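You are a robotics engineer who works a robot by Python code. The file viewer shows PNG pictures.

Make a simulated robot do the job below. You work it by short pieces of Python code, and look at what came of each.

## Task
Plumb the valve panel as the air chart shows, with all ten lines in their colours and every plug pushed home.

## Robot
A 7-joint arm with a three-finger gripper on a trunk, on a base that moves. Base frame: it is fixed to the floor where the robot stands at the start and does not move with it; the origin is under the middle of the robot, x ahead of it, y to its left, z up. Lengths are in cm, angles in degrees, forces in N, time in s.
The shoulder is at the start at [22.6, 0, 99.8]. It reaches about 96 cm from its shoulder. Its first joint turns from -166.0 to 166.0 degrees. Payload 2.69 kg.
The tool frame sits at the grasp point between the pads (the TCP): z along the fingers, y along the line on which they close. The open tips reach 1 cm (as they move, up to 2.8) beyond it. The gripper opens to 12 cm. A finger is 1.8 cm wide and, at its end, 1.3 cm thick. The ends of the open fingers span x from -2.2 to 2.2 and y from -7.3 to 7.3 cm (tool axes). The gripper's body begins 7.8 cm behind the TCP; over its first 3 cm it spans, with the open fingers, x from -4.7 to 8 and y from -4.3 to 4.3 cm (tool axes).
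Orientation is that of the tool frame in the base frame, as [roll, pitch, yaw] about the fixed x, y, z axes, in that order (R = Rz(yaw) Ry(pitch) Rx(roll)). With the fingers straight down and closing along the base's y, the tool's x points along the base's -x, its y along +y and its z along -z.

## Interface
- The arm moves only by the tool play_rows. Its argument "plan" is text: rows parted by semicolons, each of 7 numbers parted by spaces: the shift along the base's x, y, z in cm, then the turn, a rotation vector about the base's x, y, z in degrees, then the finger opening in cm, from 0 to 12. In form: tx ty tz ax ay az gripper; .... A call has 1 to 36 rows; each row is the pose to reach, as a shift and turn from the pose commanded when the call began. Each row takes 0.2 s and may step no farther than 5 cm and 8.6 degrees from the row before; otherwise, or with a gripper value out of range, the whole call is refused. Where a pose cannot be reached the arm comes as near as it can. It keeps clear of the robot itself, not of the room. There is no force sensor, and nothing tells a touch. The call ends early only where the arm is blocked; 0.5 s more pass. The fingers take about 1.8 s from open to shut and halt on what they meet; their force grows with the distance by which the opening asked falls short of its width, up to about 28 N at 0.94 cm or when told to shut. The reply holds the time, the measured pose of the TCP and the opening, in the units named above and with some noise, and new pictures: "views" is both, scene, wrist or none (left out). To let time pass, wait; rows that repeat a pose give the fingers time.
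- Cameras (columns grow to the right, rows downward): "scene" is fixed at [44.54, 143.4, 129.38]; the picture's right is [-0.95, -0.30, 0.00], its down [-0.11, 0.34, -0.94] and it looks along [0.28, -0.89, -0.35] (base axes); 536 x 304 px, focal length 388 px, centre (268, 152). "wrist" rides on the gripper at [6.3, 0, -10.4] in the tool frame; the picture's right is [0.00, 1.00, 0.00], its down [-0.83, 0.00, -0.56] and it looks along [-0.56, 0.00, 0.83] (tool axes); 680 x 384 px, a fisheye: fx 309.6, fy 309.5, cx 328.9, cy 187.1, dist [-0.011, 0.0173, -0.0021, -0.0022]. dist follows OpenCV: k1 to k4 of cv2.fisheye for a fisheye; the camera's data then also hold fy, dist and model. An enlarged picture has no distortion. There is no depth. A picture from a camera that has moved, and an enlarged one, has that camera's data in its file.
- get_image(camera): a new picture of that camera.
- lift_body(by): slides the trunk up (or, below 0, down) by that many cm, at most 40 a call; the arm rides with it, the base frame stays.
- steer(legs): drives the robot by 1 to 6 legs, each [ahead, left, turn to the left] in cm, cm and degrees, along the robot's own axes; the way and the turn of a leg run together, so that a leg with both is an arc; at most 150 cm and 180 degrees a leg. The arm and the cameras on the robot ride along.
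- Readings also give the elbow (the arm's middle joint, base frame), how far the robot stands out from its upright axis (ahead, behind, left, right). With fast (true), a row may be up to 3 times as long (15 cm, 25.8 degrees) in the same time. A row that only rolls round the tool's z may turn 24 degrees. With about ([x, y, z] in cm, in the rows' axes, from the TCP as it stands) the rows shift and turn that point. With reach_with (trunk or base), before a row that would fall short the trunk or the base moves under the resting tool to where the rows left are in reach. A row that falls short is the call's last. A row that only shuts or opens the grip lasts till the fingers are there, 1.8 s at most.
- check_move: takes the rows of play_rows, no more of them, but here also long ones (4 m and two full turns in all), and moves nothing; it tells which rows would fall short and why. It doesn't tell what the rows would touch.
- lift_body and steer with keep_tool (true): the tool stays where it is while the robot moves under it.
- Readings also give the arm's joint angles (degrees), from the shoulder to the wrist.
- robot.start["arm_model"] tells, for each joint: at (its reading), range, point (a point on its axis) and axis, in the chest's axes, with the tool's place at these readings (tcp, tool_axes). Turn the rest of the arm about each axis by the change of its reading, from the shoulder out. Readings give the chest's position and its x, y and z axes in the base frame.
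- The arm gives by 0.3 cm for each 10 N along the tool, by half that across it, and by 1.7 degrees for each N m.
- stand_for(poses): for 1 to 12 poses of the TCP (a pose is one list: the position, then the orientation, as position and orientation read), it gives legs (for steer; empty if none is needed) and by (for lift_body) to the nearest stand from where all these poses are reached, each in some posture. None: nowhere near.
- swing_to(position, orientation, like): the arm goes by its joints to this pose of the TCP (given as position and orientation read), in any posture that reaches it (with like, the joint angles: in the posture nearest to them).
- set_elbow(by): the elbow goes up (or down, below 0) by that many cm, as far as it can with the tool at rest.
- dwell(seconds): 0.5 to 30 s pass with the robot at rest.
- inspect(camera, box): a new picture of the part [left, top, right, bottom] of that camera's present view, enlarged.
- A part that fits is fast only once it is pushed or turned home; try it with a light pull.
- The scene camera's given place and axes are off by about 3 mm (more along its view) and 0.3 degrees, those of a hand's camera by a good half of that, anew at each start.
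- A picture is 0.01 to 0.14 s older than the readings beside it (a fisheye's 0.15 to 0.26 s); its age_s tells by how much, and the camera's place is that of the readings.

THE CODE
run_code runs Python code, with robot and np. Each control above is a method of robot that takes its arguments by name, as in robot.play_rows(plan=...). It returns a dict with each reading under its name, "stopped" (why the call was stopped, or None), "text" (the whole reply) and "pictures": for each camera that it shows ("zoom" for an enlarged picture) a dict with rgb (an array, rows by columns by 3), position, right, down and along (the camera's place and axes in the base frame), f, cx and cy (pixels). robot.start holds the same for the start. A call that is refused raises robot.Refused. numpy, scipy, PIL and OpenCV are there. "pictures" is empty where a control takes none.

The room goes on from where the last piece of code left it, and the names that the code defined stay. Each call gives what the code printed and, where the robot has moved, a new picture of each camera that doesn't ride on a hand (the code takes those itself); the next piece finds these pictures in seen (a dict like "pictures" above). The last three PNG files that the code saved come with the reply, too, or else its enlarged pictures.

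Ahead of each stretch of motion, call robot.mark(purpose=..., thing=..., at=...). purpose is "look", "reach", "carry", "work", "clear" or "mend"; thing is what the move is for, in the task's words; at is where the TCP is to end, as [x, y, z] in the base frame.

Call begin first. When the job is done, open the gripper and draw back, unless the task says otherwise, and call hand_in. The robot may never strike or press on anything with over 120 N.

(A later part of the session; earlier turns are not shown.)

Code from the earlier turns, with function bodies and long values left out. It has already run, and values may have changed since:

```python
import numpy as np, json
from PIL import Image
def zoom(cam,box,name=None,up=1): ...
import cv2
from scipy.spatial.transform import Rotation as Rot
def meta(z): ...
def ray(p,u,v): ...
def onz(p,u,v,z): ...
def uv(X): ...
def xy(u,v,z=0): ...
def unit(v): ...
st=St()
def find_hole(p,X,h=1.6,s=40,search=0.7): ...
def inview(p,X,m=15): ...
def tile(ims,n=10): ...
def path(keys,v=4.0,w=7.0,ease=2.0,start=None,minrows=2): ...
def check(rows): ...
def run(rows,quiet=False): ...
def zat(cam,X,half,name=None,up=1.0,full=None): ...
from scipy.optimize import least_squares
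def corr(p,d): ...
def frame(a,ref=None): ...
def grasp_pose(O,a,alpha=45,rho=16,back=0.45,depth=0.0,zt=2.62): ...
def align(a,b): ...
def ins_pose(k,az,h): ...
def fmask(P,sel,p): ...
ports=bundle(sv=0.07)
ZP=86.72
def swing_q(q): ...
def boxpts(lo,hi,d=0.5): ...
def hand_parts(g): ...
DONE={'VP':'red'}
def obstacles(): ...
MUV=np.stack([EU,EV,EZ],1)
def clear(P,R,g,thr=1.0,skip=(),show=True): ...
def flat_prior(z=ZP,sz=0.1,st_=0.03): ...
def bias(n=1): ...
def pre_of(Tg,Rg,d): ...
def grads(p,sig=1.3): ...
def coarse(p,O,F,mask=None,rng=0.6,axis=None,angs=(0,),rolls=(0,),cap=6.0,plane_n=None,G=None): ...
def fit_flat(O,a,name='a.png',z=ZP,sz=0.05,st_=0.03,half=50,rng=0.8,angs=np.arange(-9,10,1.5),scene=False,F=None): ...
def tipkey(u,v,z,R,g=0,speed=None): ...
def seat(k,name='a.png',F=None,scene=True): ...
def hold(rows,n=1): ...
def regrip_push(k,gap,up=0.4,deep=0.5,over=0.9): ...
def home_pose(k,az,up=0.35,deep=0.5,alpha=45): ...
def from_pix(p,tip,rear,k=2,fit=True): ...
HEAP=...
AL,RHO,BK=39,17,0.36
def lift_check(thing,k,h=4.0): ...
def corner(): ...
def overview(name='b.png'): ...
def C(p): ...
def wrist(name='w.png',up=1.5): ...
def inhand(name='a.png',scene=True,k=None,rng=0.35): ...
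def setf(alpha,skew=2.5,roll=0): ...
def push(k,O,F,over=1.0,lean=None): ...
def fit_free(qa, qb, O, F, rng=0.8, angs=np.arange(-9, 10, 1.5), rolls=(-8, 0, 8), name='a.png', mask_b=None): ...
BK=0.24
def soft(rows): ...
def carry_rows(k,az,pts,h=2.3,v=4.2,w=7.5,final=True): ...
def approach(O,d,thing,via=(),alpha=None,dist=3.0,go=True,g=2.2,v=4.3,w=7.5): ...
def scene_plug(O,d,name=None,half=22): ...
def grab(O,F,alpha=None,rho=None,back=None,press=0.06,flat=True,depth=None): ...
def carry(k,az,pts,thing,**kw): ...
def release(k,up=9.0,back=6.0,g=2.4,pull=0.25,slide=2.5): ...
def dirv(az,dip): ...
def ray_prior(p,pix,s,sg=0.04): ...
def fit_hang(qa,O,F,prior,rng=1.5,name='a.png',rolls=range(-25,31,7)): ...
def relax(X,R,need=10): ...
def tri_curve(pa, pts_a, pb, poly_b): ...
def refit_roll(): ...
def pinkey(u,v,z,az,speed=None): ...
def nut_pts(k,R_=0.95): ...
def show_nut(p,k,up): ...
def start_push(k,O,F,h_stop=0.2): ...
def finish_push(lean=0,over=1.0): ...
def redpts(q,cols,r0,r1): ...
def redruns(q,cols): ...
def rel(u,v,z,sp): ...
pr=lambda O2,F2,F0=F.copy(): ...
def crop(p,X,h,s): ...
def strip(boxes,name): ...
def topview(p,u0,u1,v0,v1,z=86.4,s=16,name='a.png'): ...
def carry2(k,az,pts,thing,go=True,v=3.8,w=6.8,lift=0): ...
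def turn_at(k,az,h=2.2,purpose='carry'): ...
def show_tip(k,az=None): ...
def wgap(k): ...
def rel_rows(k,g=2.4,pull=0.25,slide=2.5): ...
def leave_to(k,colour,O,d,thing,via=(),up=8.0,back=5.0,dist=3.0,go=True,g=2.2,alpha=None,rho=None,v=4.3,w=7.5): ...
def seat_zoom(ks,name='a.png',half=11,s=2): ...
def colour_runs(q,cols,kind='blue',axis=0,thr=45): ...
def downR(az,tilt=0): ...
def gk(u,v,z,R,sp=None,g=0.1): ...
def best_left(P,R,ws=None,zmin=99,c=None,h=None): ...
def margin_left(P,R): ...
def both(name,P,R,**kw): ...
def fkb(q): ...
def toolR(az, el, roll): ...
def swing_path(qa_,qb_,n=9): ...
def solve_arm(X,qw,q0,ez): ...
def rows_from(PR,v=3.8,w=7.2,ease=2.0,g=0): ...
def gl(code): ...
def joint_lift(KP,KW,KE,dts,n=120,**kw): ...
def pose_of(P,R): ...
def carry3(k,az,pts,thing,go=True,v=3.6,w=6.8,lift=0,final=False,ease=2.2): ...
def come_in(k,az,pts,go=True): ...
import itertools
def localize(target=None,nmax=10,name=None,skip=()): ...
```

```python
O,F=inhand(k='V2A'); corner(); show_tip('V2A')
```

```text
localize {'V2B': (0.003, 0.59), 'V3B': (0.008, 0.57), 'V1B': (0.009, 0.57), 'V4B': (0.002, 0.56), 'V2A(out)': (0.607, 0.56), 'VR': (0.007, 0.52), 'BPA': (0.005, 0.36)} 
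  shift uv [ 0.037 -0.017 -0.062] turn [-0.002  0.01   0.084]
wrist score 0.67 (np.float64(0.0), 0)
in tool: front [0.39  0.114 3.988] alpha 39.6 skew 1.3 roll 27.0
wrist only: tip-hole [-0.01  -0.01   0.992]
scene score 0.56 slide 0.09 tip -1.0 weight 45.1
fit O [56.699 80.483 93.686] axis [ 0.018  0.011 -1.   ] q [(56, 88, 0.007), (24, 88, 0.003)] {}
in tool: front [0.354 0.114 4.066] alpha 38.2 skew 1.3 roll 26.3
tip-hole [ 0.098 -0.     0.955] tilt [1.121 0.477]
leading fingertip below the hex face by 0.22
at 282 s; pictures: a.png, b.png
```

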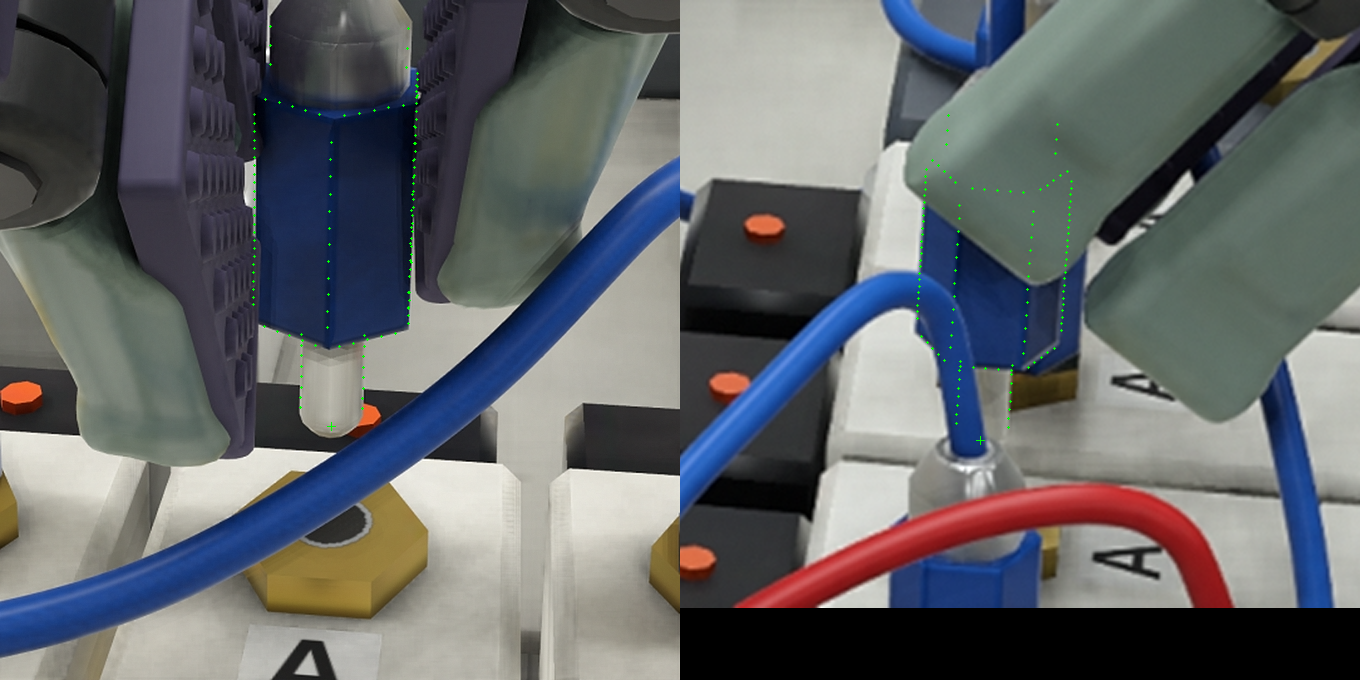

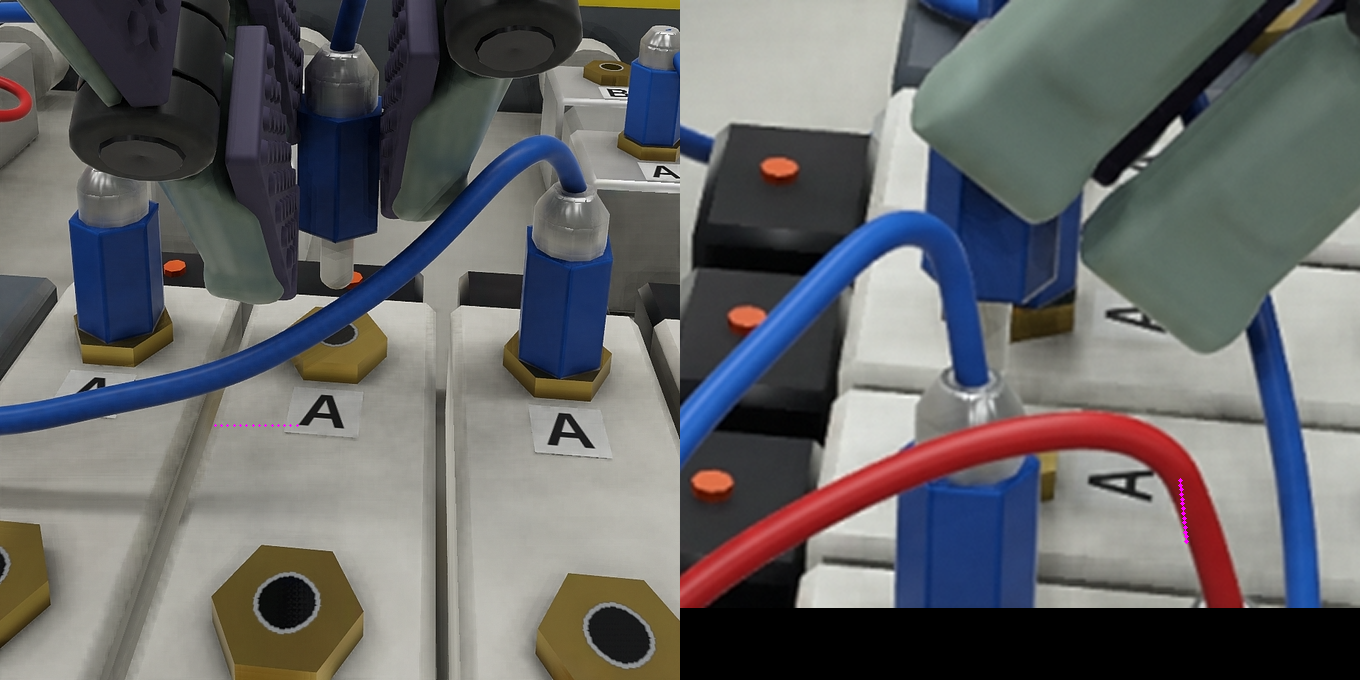

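```python
def blend(o,alpha,skew):
    al=np.radians(alpha); st.o=np.array(o,float); st.f=align(st.f[:,2],unit([np.sin(al),np.sin(np.radians(skew)),np.cos(al)]))@st.f
    return st.T+st.R@st.o,st.R@st.f
O,F=blend([0.363,0.114,4.047],38.7,1.3); print(uv(O+1.3*F[:,2]-ports['V2A']))
push('V2A',O,F); seat('V2A'); wgap('V2A'); wrist('w.png');
```

```text
[ 0.067 -0.003  0.964]
leading fingertip below the hex face by 0.25
t 285.3 pos [54.39 79.92 94.73] err [ 0.001 -0.036  0.895] rot err [ 0.448 -1.118  0.153] gap 1.4 
  q [ -81.9   91.1   76.   101.9 -101.1  -64.     8.7] elbow [8.67, 60.36, 104.02] stopped None
front by hand [ 0.104 -0.026  0.088]
scene gap 0.15 score 0.57 roll -8
localize {'V2B': (0.002, 0.57), 'V3B': (0.004, 0.55), 'V1B': (0.005, 0.54), 'V4B': (0.0, 0.53), 'V2A(out)': (0.284, 0.46), 'VR': (0.007, 0.47), 'BPB(out)': (0.365, 0.35)} 
  shift uv [-0.077  0.029 -0.09 ] turn [0.028 0.031 0.06 ]
wrist gap 0.02 score 0.61 roll 0
at 285 s; pictures: scene, a.png, w.png
```

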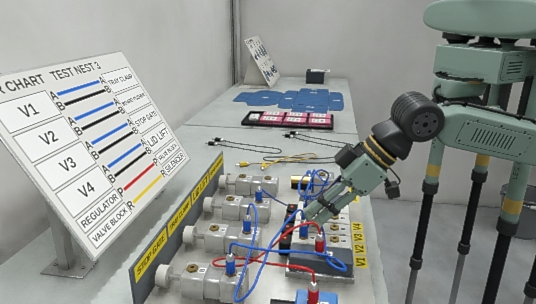

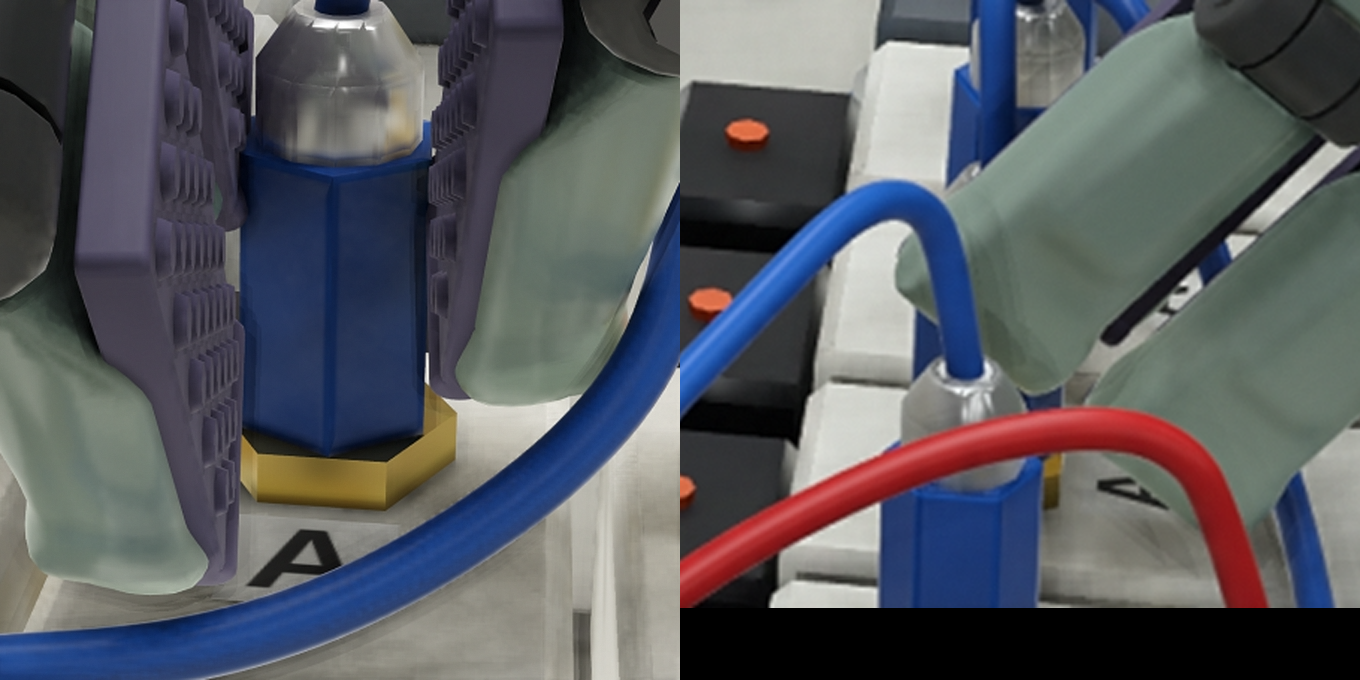

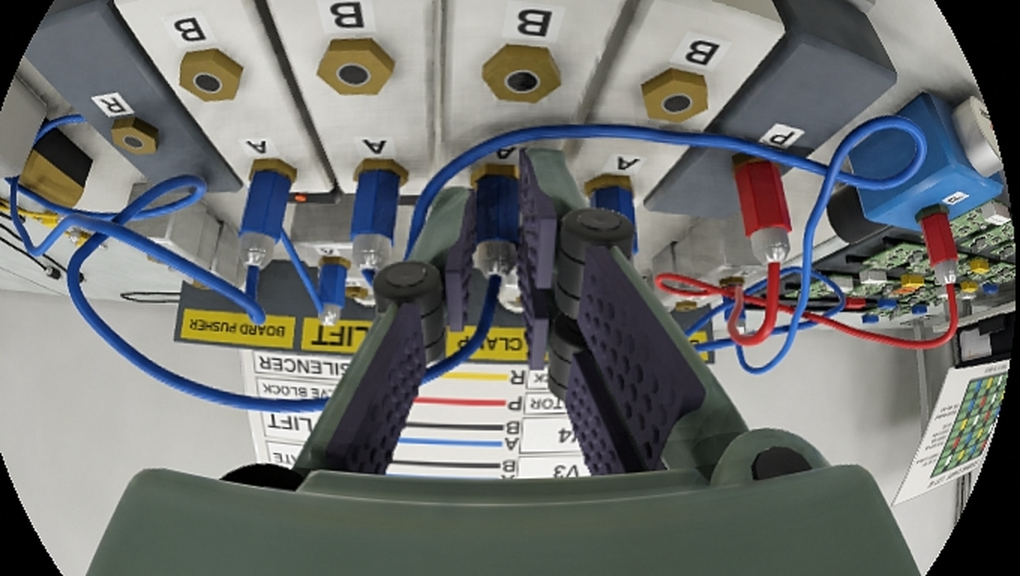

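```python
run(release('V2A',up=10,back=4,g=2.1)); DONE['V2A']='blue'
overview('b.png'); Sy=C(zoom('scene',[292,158,334,182],'a.png',2)); wrist('w.png');
```

```text
t 288.5 pos [ 50.43  79.09 105.1 ] err [-0.046 -0.036  0.015] rot err [-0.056  0.197  0.225] gap 2.09 
  q [ -84.3   98.7   66.2   97.9 -111.1  -74.2   10.1] elbow [7.53, 59.12, 109.25] stopped None
at 289 s; pictures: scene, b.png, a.png, w.png
```

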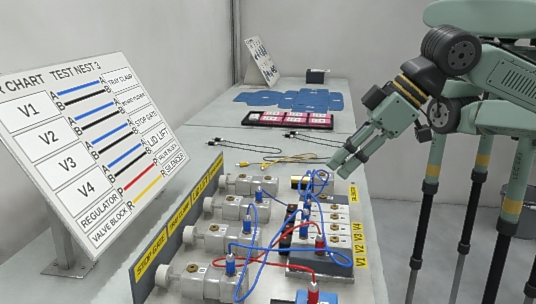

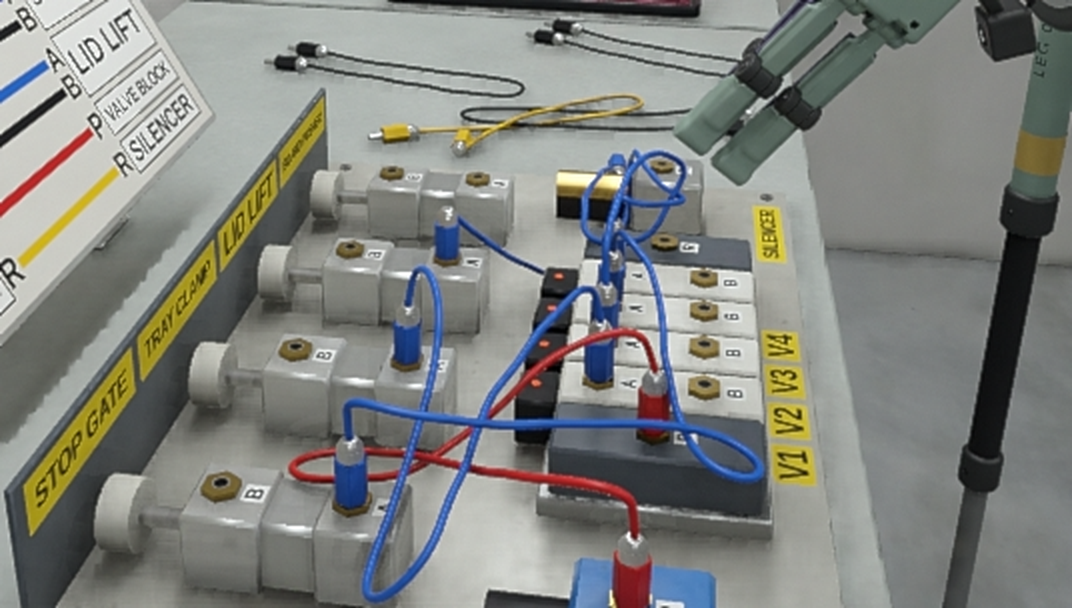

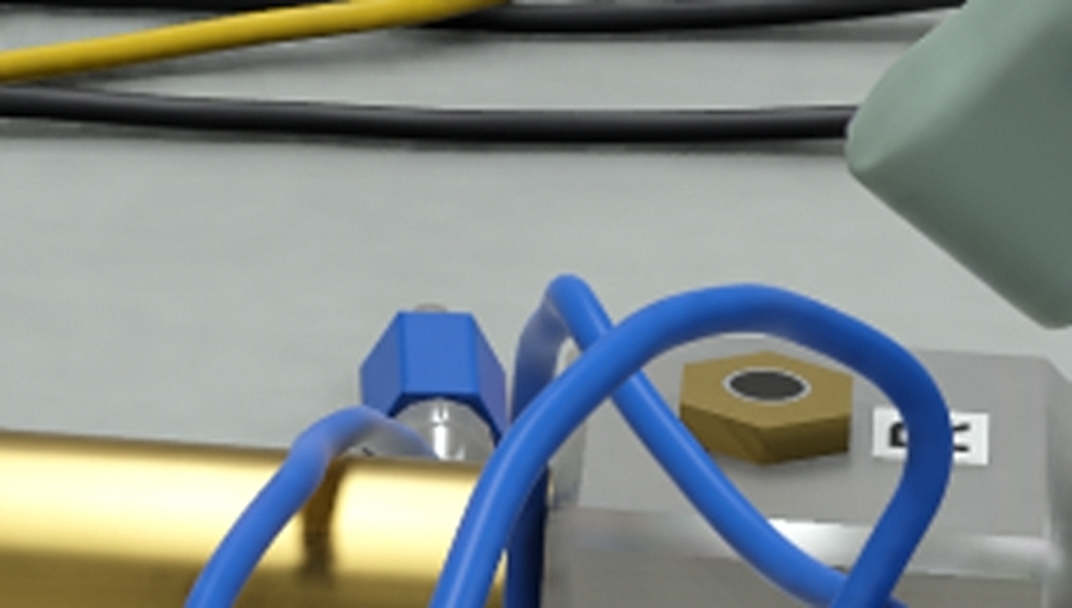

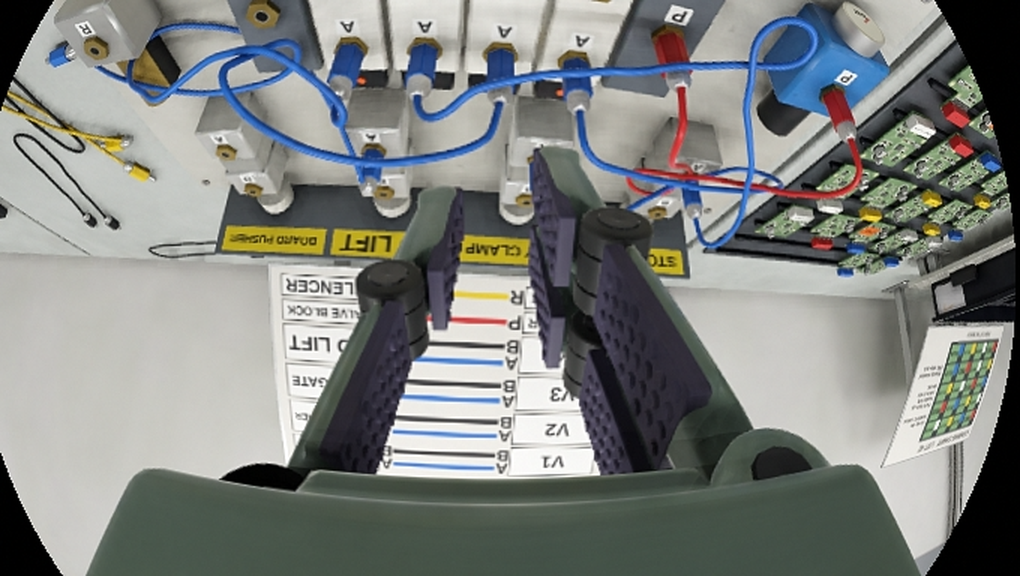

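```python
O=onz(Sy,216,183,ZP); d=dirv(-87,0); print(uv(O))
O,d=scene_plug(O,d)
Tg,Rg=grasp_pose(O,d,alpha=AL,rho=RHO,back=BK); both('pick',Tg,Rg); print(np.degrees(Rot.from_matrix(Rg@st.CR.T).magnitude()))
rows,ok=approach(O,d,'other plug of the blue line',via=[(xy(66,60,109),0.35),(xy(69,48,104),0.75)],dist=3)
if ok: O,F=fit_flat(O,d,rng=1.4,angs=np.arange(-14,15,2)); wrist('w.png'); overview('b.png')
```

```text
[69.044 35.905 86.72 ]
scene score 0.61 (np.int64(-12), 0) uv [68.821 38.089 86.72 ] az -99.0
pick            +1:  18 [-42 105 107  84  23  95  91] ez 111   -1:  14 [ -44   95   95   84 -147 -100  -98] ez 105
121.12840543201513
clearance {'finger/panel': -0.46, 'finger/silencer': 0.69, 'knuckle/silencer': 0.05, 'knuckle/brass': -0.32, 'body/BP': 0.22, 'body/nutBPA': 0.74}
24 rows: every row is in reach
elbow min z 110.2 end q [ -40.  107.  106.   80. -159.  -99.  -89.]
t 293.4 pos [64.01 52.43 91.71] err [ 0.074 -0.017  0.092] rot err [ 0.122 -0.036 -0.01 ] gap 2.09 
  q [ -41.9   99.7   96.5   80.3 -151.2 -102.2  -95.9] elbow [32.95, 64.14, 108.21] stopped None
fit O [62.943 47.933 86.704] axis [ 0.058 -0.998 -0.001] q [(30, 88, 0.005)] {}
score 0.42 (np.int64(4), 0) uv [69.364 38.055 86.704] az -95.2 moved [ 0.542  0.046 -0.016]
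at 293 s; pictures: scene, a.png, w.png, b.png
```

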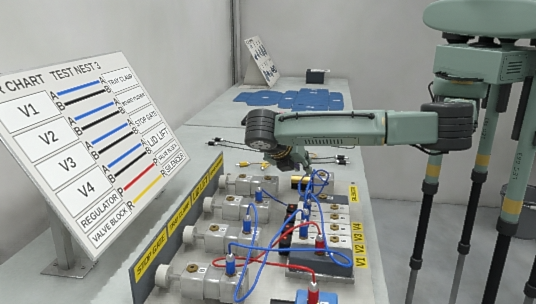

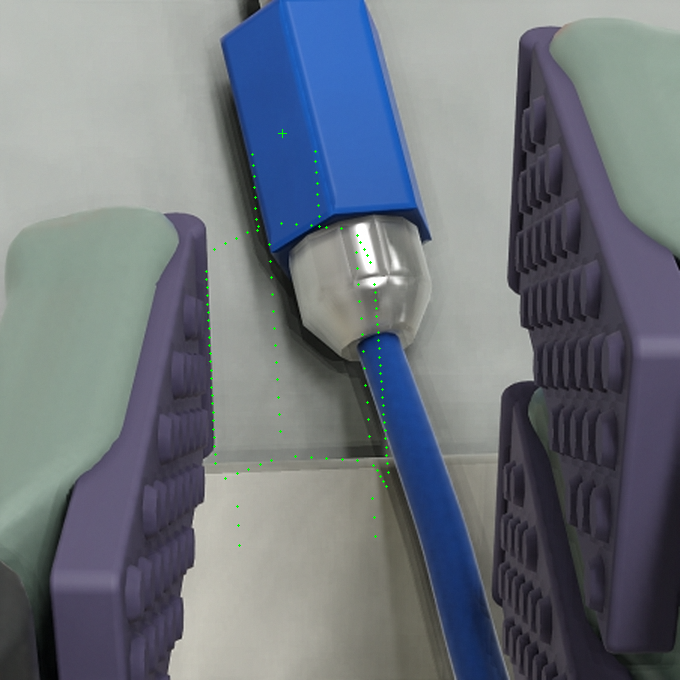

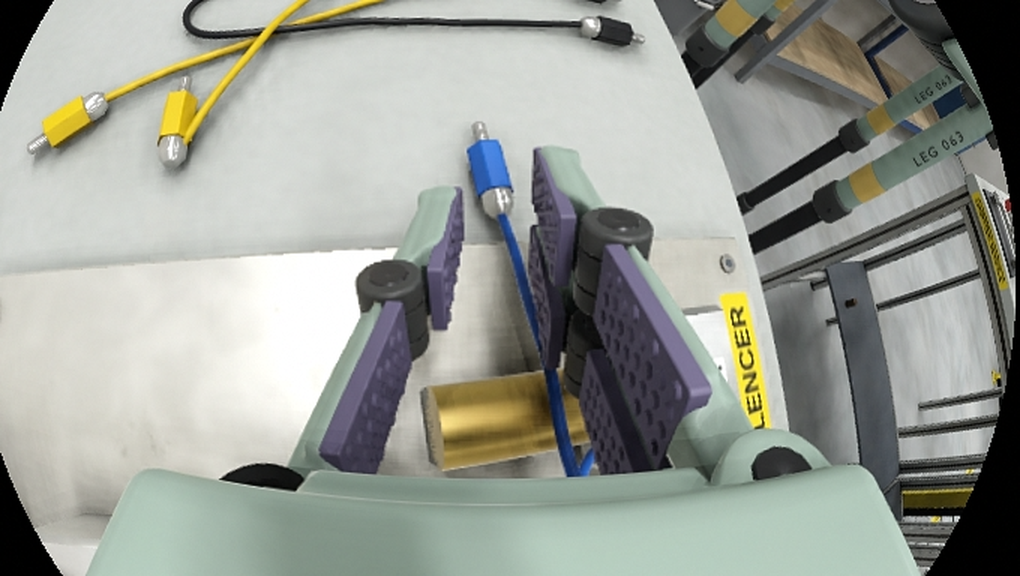

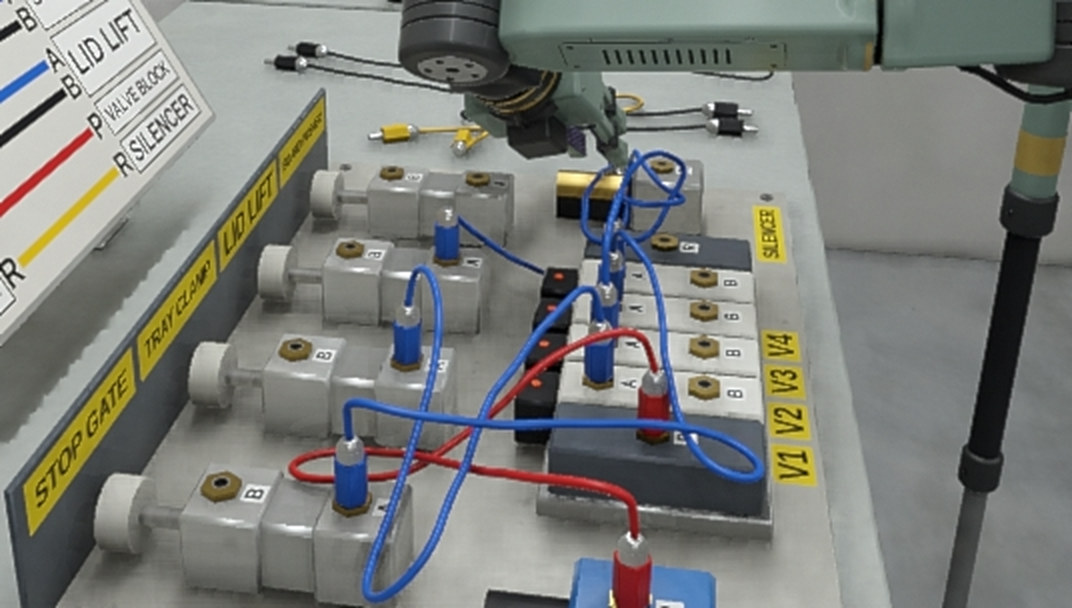

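```python
O,F=fit_flat(xy(69.05,35.8,ZP),dirv(-87,0),rng=1.0,angs=np.arange(-10,11,2))
Tg,Rg=grasp_pose(O,F[:,2],alpha=AL,rho=RHO,back=BK,depth=-0.04); clear(Tg,Rg,2.1,thr=1.2,skip=('bench',));
```

```text
fit O [62.876 45.588 86.768] axis [ 0.234 -0.972 -0.   ] q [(68, 88, 0.003)] {}
score 0.68 (np.int64(2), 0) uv [68.949 35.746 86.768] az -85.0 moved [-0.092 -0.069  0.048]
clearance {'finger/panel': 0.52, 'knuckle/silencer': 0.32, 'knuckle/brass': 1.13, 'knuckle/nutSIL': 0.94, 'body/brass': 0.45, 'box/silencer': -0.13, 'box/brass': 0.02, 'box/nutSIL': 1.13}
at 293 s; pictures: a.png
```

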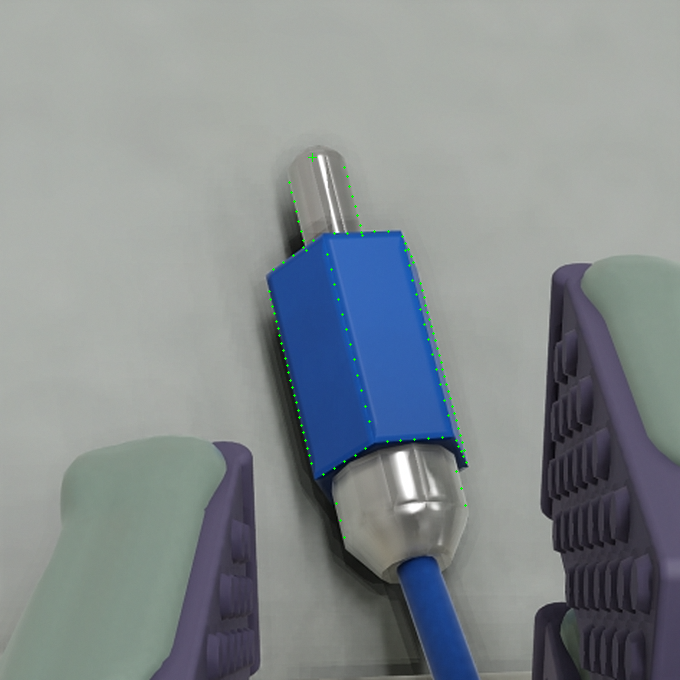

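```python
for al in (39,42,44):
    for az in (-85,-90,-94):
        a=dirv(az,0); O2=O-1.3*F[:,2]+1.3*a; Tg,Rg=grasp_pose(O2,a,alpha=al,rho=RHO,back=BK,depth=-0.04); print(al,az,clear(Tg,Rg,2.1,thr=1.0,skip=('bench',),show=False))
```

```text
39 -85 {'finger/panel': 0.52, 'knuckle/silencer': 0.32, 'knuckle/nutSIL': 0.93, 'body/brass': 0.45, 'box/silencer': -0.13, 'box/brass': 0.03}
39 -90 {'finger/panel': 0.47, 'knuckle/silencer': 0.24, 'body/brass': 0.7, 'box/silencer': 0.85, 'box/brass': -0.09}
39 -94 {'finger/panel': 0.44, 'knuckle/silencer': 0.23, 'body/brass': 0.95, 'box/brass': -0.09}
42 -85 {'finger/panel': 0.63, 'knuckle/silencer': 0.57, 'body/brass': 0.91, 'box/silencer': 0.2, 'box/brass': 0.26}
42 -90 {'finger/panel': 0.56, 'knuckle/silencer': 0.58, 'box/brass': 0.1}
42 -94 {'finger/panel': 0.52, 'knuckle/silencer': 0.57, 'box/brass': -0.13}
44 -85 {'finger/panel': 0.68, 'knuckle/silencer': 0.78, 'box/silencer': 0.56, 'box/brass': 0.28}
44 -90 {'finger/panel': 0.61, 'knuckle/silencer': 0.83, 'box/brass': 0.22}
44 -94 {'finger/panel': 0.58, 'knuckle/silencer': 0.83, 'box/brass': 0.22}
at 293 s; pictures: none, as the robot has not moved
```

```python
def brass_clear(P,R,g=2.1):
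    out={}
    for n,Q in hand_parts(g).items():
        X=(Q@R.T+P)@MUV; rad=np.hypot(X[:,1]-46.85,X[:,2]-89.05)-1.25; du=np.maximum(np.maximum(67.2-X[:,0],X[:,0]-72.8),0); dd=np.where(du>0,np.hypot(du,np.maximum(rad,0)),rad)
        if dd.min()<1.5: out[n]=(round(float(dd.min()),2),np.round(X[dd.argmin()],1).tolist())
    return out
for al,az,rho in ((39,-89,17),(42,-88,17),(44,-87,17),(42,-88,12)):
    a=dirv(az,0); O2=O-1.3*F[:,2]+1.3*a; Tg,Rg=grasp_pose(O2,a,alpha=al,rho=rho,back=BK,depth=-0.04); print(al,az,rho,brass_clear(Tg,Rg),{k:v for k,v in clear(Tg,Rg,2.1,thr=1.0,skip=('bench','brass'),show=False).items()})
Wf=wrist(None); q=C(Wf); print([np.round(uv(onz(q,x/1.5,y/1.5,89.05)),2) for x,y in ((425,390),(440,468),(530,372),(555,452))])
```

```text
39 -89 17 {'body': (0.7, [72.7, 46.9, 91.0]), 'box': (0.36, [71.6, 48.0, 90.2])} {'finger/panel': 0.48, 'knuckle/silencer': 0.27, 'knuckle/nutSIL': 0.99, 'box/silencer': 0.66}
42 -88 17 {'body': (1.12, [73.5, 46.7, 91.2]), 'box': (0.57, [71.4, 48.3, 90.2])} {'finger/panel': 0.58, 'knuckle/silencer': 0.55, 'box/silencer': 0.66}
44 -87 17 {'body': (1.34, [73.4, 46.6, 91.5]), 'box': (0.74, [71.3, 48.2, 90.5])} {'finger/panel': 0.65, 'knuckle/silencer': 0.76, 'box/silencer': 0.77}
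42 -88 12 {'body': (1.34, [73.0, 46.7, 91.6]), 'box': (0.72, [71.1, 48.3, 90.4])} {'finger/panel': 0.53, 'knuckle/silencer': 0.48, 'box/silencer': 0.27}
[array([72.91, 45.41, 89.05]), array([72.8 , 47.8 , 89.05]), array([69.51, 45.28, 89.05]), array([69.08, 47.97, 89.05])]
at 293 s; pictures: none, as the robot has not moved
```

```python
a=dirv(-87,0); O2=O-1.3*F[:,2]+1.3*a
Tg,Rg=grasp_pose(O2,a,alpha=43,rho=RHO,back=0.2,depth=-0.04)
for p,R,g_ in path([(pre_of(Tg,Rg,0.9),Rg,2.1,1.3),(Tg,Rg,2.1,0.5)],ease=1.2): print(brass_clear(p,R),clear(p,R,2.1,thr=0.8,skip=('bench','brass'),show=False))
print(grab(O2,frame(a),alpha=43,back=0.2))
```

```text
{} {}
{} {'knuckle/silencer': 0.59}
{} {}
{'box': (1.31, [71.4, 48.5, 91.0])} {}
{'body': (1.42, [73.4, 46.7, 91.6]), 'box': (0.9, [71.3, 48.3, 90.6])} {'finger/panel': 0.77, 'knuckle/silencer': 0.75}
{'body': (1.18, [73.3, 46.7, 91.3]), 'box': (0.7, [71.2, 48.3, 90.3])} {'finger/panel': 0.59, 'knuckle/silencer': 0.61, 'box/silencer': 0.61}
clearance {'box/brass': 0.2}
to [62.869 48.956 89.046] depth 0.01 bias [ 0.055 -0.056  0.13 ]
t 295.8 pos [62.79 49.04 89.06] err [-0.024  0.027  0.144] rot err [-0.333  0.349 -0.306] gap 1.44 
  q [ -50.    96.3   92.5   95.2 -145.6  -89.5 -109.5] elbow [28.24, 64.76, 106.06] stopped None
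wrist score 0.59 (np.float64(1.5), -5)
in tool: front [0.609 0.246 3.941] alpha 44.8 skew 4.6 roll 33.7
in tool: front [0.609 0.246 3.941] alpha 44.8 skew 4.6 roll 33.7
leading fingertip below the hex face by 0.45
True
at 296 s; pictures: scene, a.png
```

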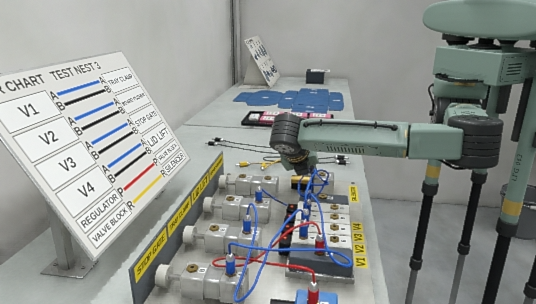

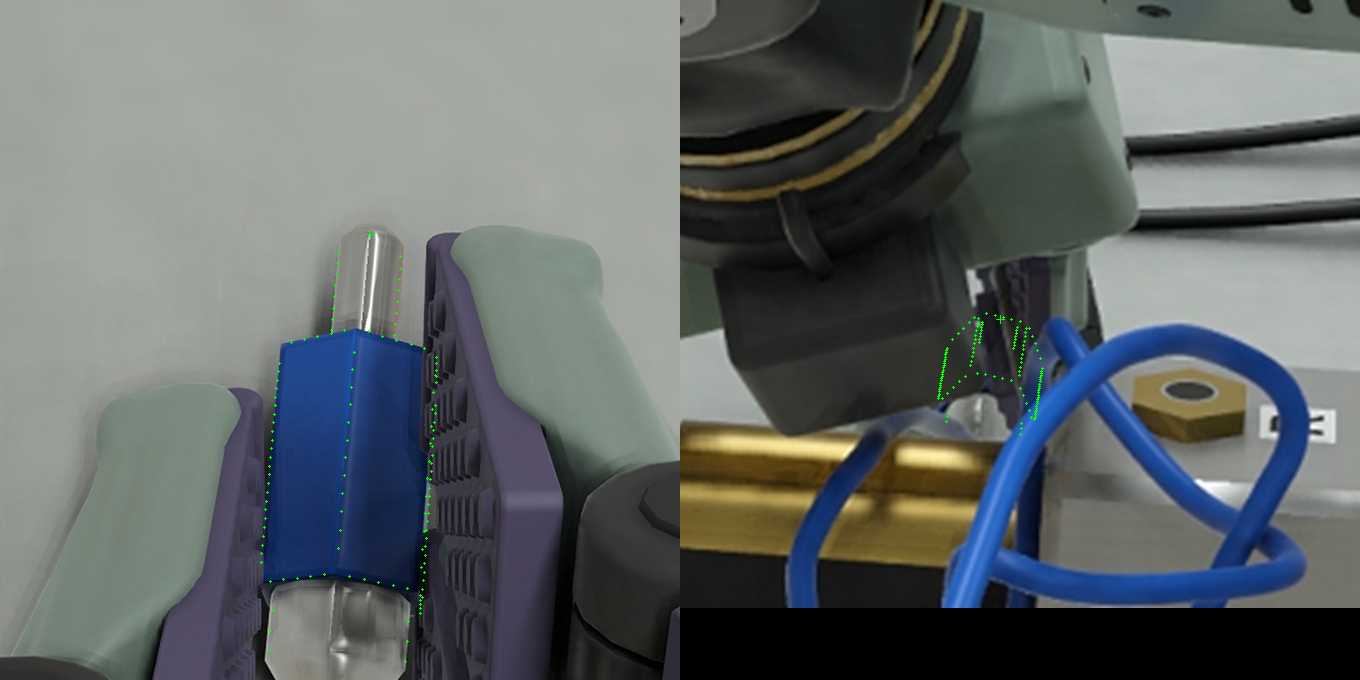

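```python
if carry3('BPA',91,[(71.5,35,97,0.25),(76,42,101,0.7),(78.2,49.5,98.5,0.98)],'blue line',lift=3,final=True):
    O,F=inhand(k='BPA'); corner(); overview('b.png'); wrist('w.png')
```

```text
32 rows: every row is in reach
elbow min z 106.3 end q [ -29.  124.   99.  106.  -84. -100. -131.]
clearance {'finger/BP': 0.02, 'finger/nutBPA': 0.54}
t 302.3 pos [70.14 59.86 97.05] err [ 0.013 -0.018  0.087] rot err [ 0.237  0.085 -0.064] gap 1.44 
  q [ -30.2  110.9   88.8  106.2  -73.  -112.  -127.9] elbow [39.54, 59.77, 115.49] stopped None
localize {'BPA': (0.004, 0.45), 'BPB': (0.016, 0.52), 'SIL': (0.023, 0.43), 'LLB': (0.022, 0.4)} 
  shift uv [-0.009  0.039 -0.033] turn [-0.052 -0.097  0.076]
wrist score 0.65 (np.float64(0.0), 0)
in tool: front [0.651 0.251 3.808] alpha 44.7 skew 4.8 roll 32.1
wrist only: tip-hole [ 0.089 -0.01   1.136]
scene score 0.65 slide 0.17 tip -2.0 weight 60.2
fit O [69.827 62.334 93.811] axis [-0.     0.017 -1.   ] q [(39, 88, 0.004), (47, 88, 0.011)] {}
in tool: front [0.589 0.245 3.949] alpha 44.0 skew 4.6 roll 32.7
tip-hole [0.101 0.149 1.081] tilt [0.138 0.955]
leading fingertip below the hex face by 0.43
at 302 s; pictures: scene, a.png, b.png, w.png
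```

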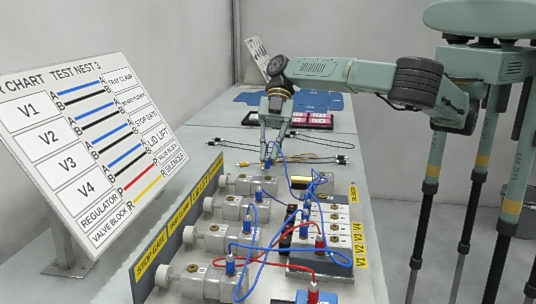

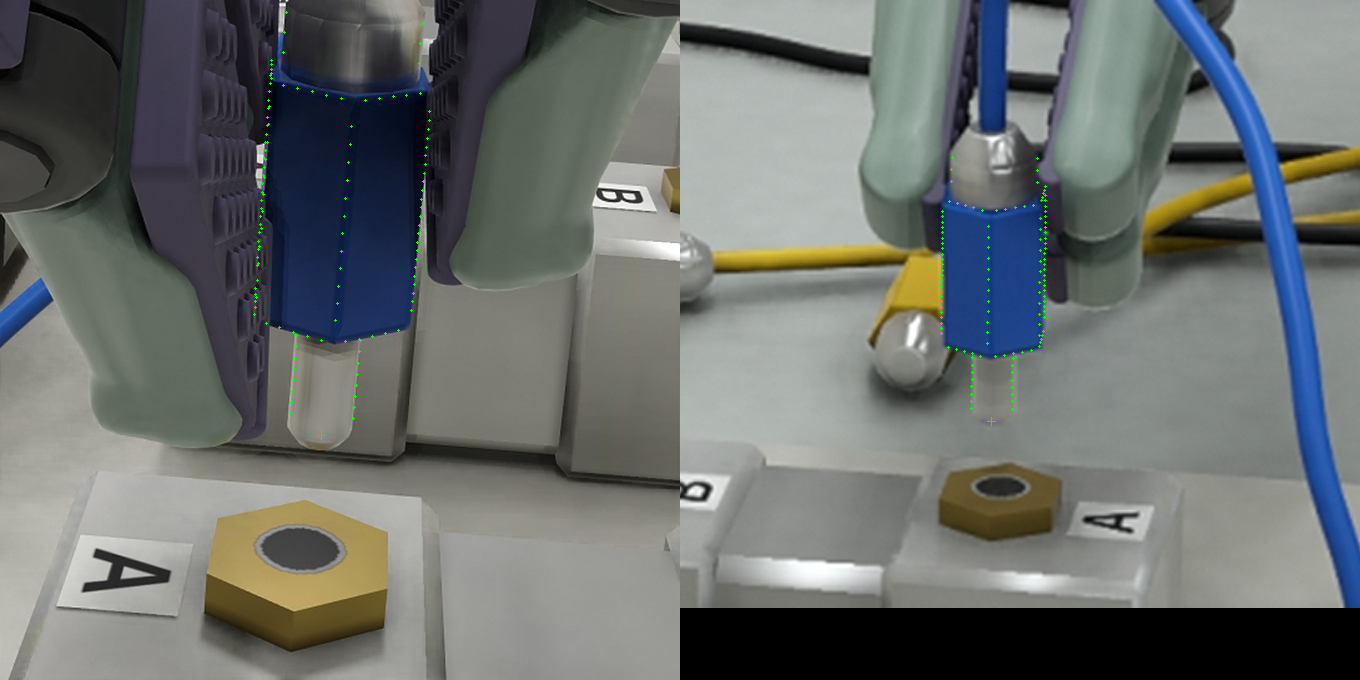

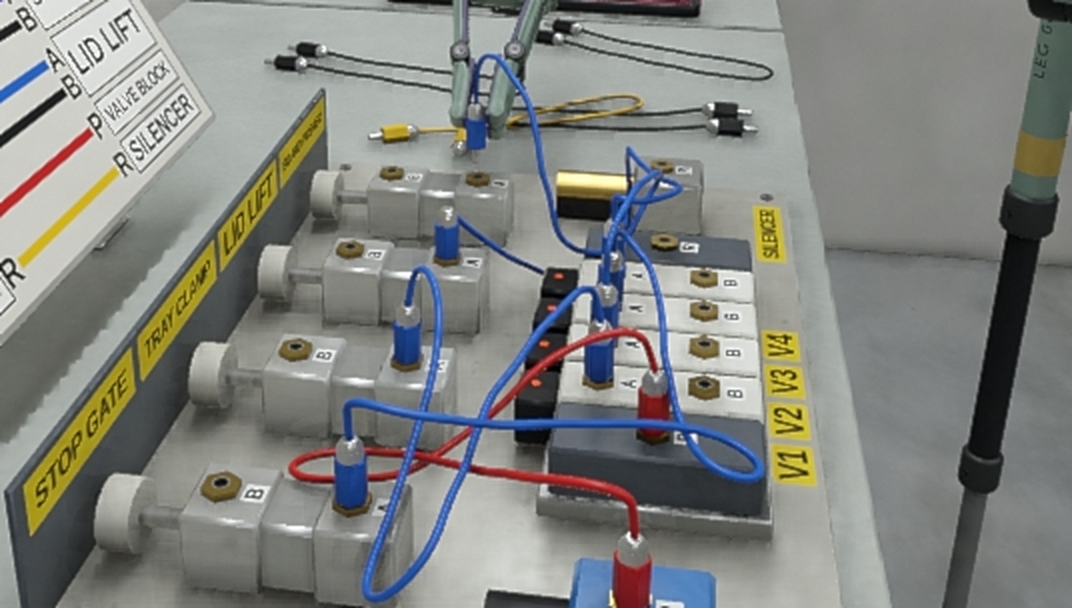

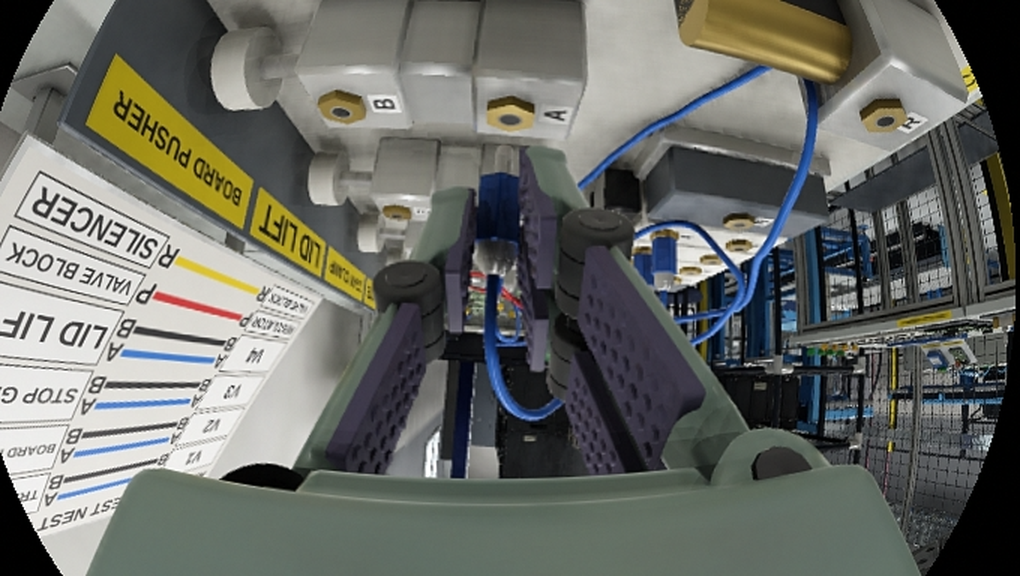

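```python
push('BPA',O,F,over=1.1,lean=3.0); seat('BPA',name='b.png'); seat_zoom(['BPA','LLA']); print(st.gap)
```

```text
t 305.2 pos [70.03 59.67 94.63] err [-0.007 -0.264  0.991] rot err [ 1.36  -0.276  0.219] gap 1.44 
  q [ -30.6  108.3   89.5  106.5  -72.8 -110.4 -129.2] elbow [39.44, 60.11, 113.91] stopped None
front by hand [ 0.077 -0.249 -0.121]
scene gap -0.01 score 0.72 roll -4
1.44
at 305 s; pictures: scene, b.png, a.png
```

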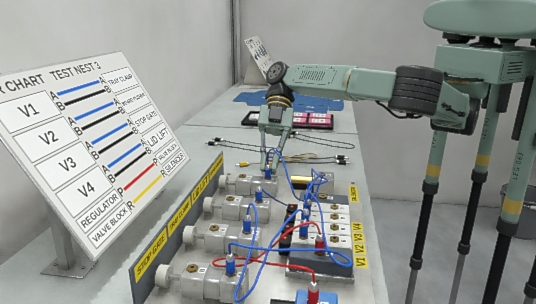

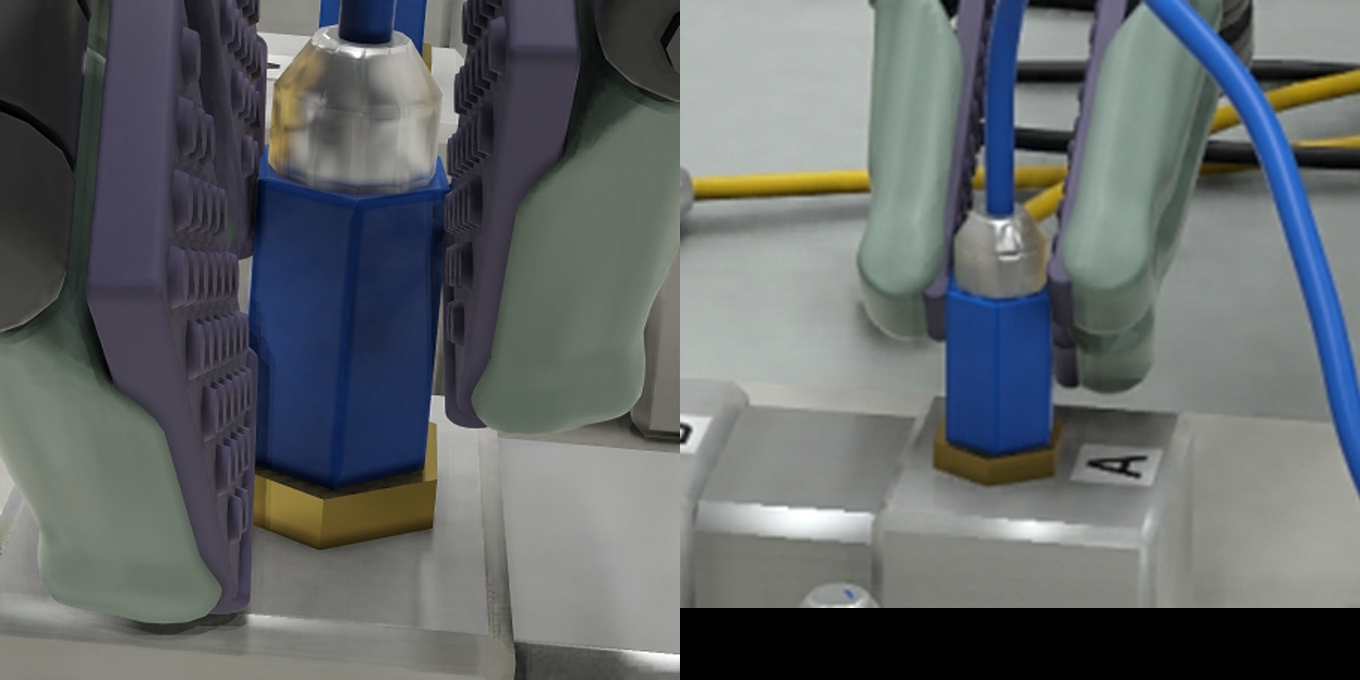

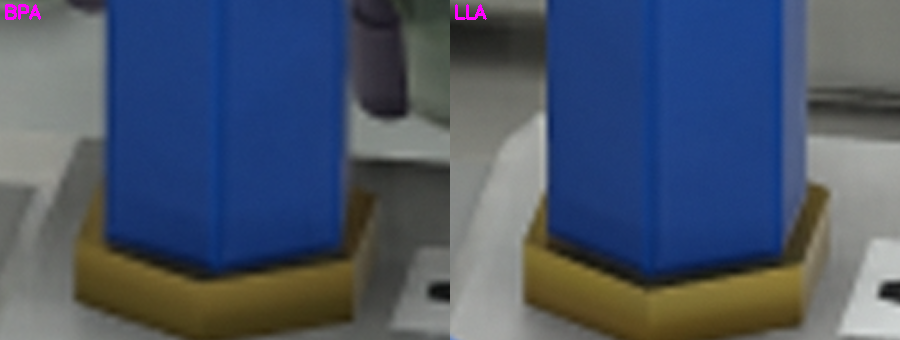

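```python
O,d=scene_plug(*HEAP['blkFar2'],name='b.png')
if leave_to('BPA','blue',O,d,'black line plug',via=[(xy(88,31,104),0.55)]):
    O,F=fit_flat(O,d,rng=1.4,angs=np.arange(-14,15,2)); wrist('w.png')
```

```text
scene score 0.74 (np.int64(9), 0) uv [103.619  17.043  86.72 ] az -3.1
clearance {}
pick margin 33.7
34 rows: would fall short: row 20, 21, 22, 23, 24, 25, 26, 27, 28, 29, 30, 31, 32, 33, 34 (row 20: joint 2, 7 at its end (1 is at the shoulder); short by 0.4 cm and 2.0 degrees; another posture of the arm reaches the last pose; with reach_with the robot looks for a place from which the rows are in reach)
0 [ -31.  107.   89.  106.  -73. -110. -128.] 0.0 [ 39.  61. 113.]
6 [ -31.  109.   88.  106.  -75. -111. -128.] 0.0 [ 39.  60. 114.]
12 [ -25.  115.   79.   97.  -91. -113. -141.] 0.0 [ 42.  57. 118.]
18 [ -14.   95.   58.   88.  -81. -114. -172.] 0.1 [ 48.  57. 108.]
24 [  29.   60.   -1.   98.  -16. -115. -172.] 2.2 [58. 37. 88.]
30 [  61.   50.  -35.  101.    5.  -94. -172.] 0.0 [54. 21. 81.]
33 [  62.   50.  -36.  101.    5.  -94. -172.] 0.0 [54. 21. 81.]
elbow min z 81.2 end q [  62.   50.  -36.  101.    5.  -94. -172.]
at 305 s; pictures: scene, b.png
```

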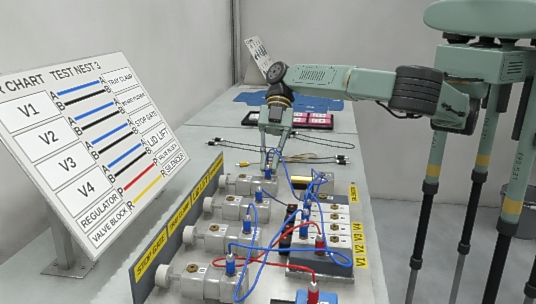

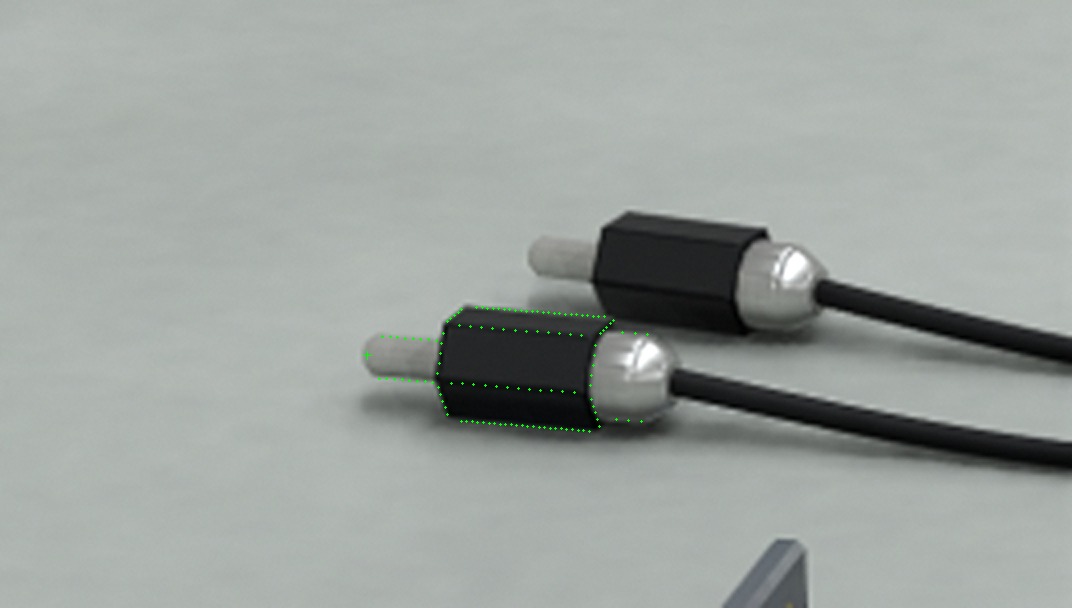

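```python
del DONE['BPA']
S1=C(zoom('scene',[235,135,365,180],'b.png',2)); topview(S1,52,96,12,40,z=86.72,s=18)
for g0,az in (((58.3,22.3),-172),((58.0,26.5),-176)):
    O,d=scene_plug(xy(*g0,ZP),dirv(az,0)); both('pick',*grasp_pose(O,d,alpha=AL,rho=RHO,back=BK))
```

```text
scene score 0.64 (np.int64(-12), 0) uv [58.993 23.001 86.72 ] az 176.0
pick            +1:   5 [ -1 119 115 102  35 107 126] ez 118   -1:   5 [  -1  119  115  102 -145 -107  -54] ez 118
scene score 0.72 (np.int64(-9), 0) uv [58.654 26.981 86.72 ] az 175.0
pick            +1:   5 [ -6 119 115 104  38 108 129] ez 118   -1:   5 [  -6  119  115  104 -142 -108  -51] ez 118
at 305 s; pictures: b.png, a.png
```

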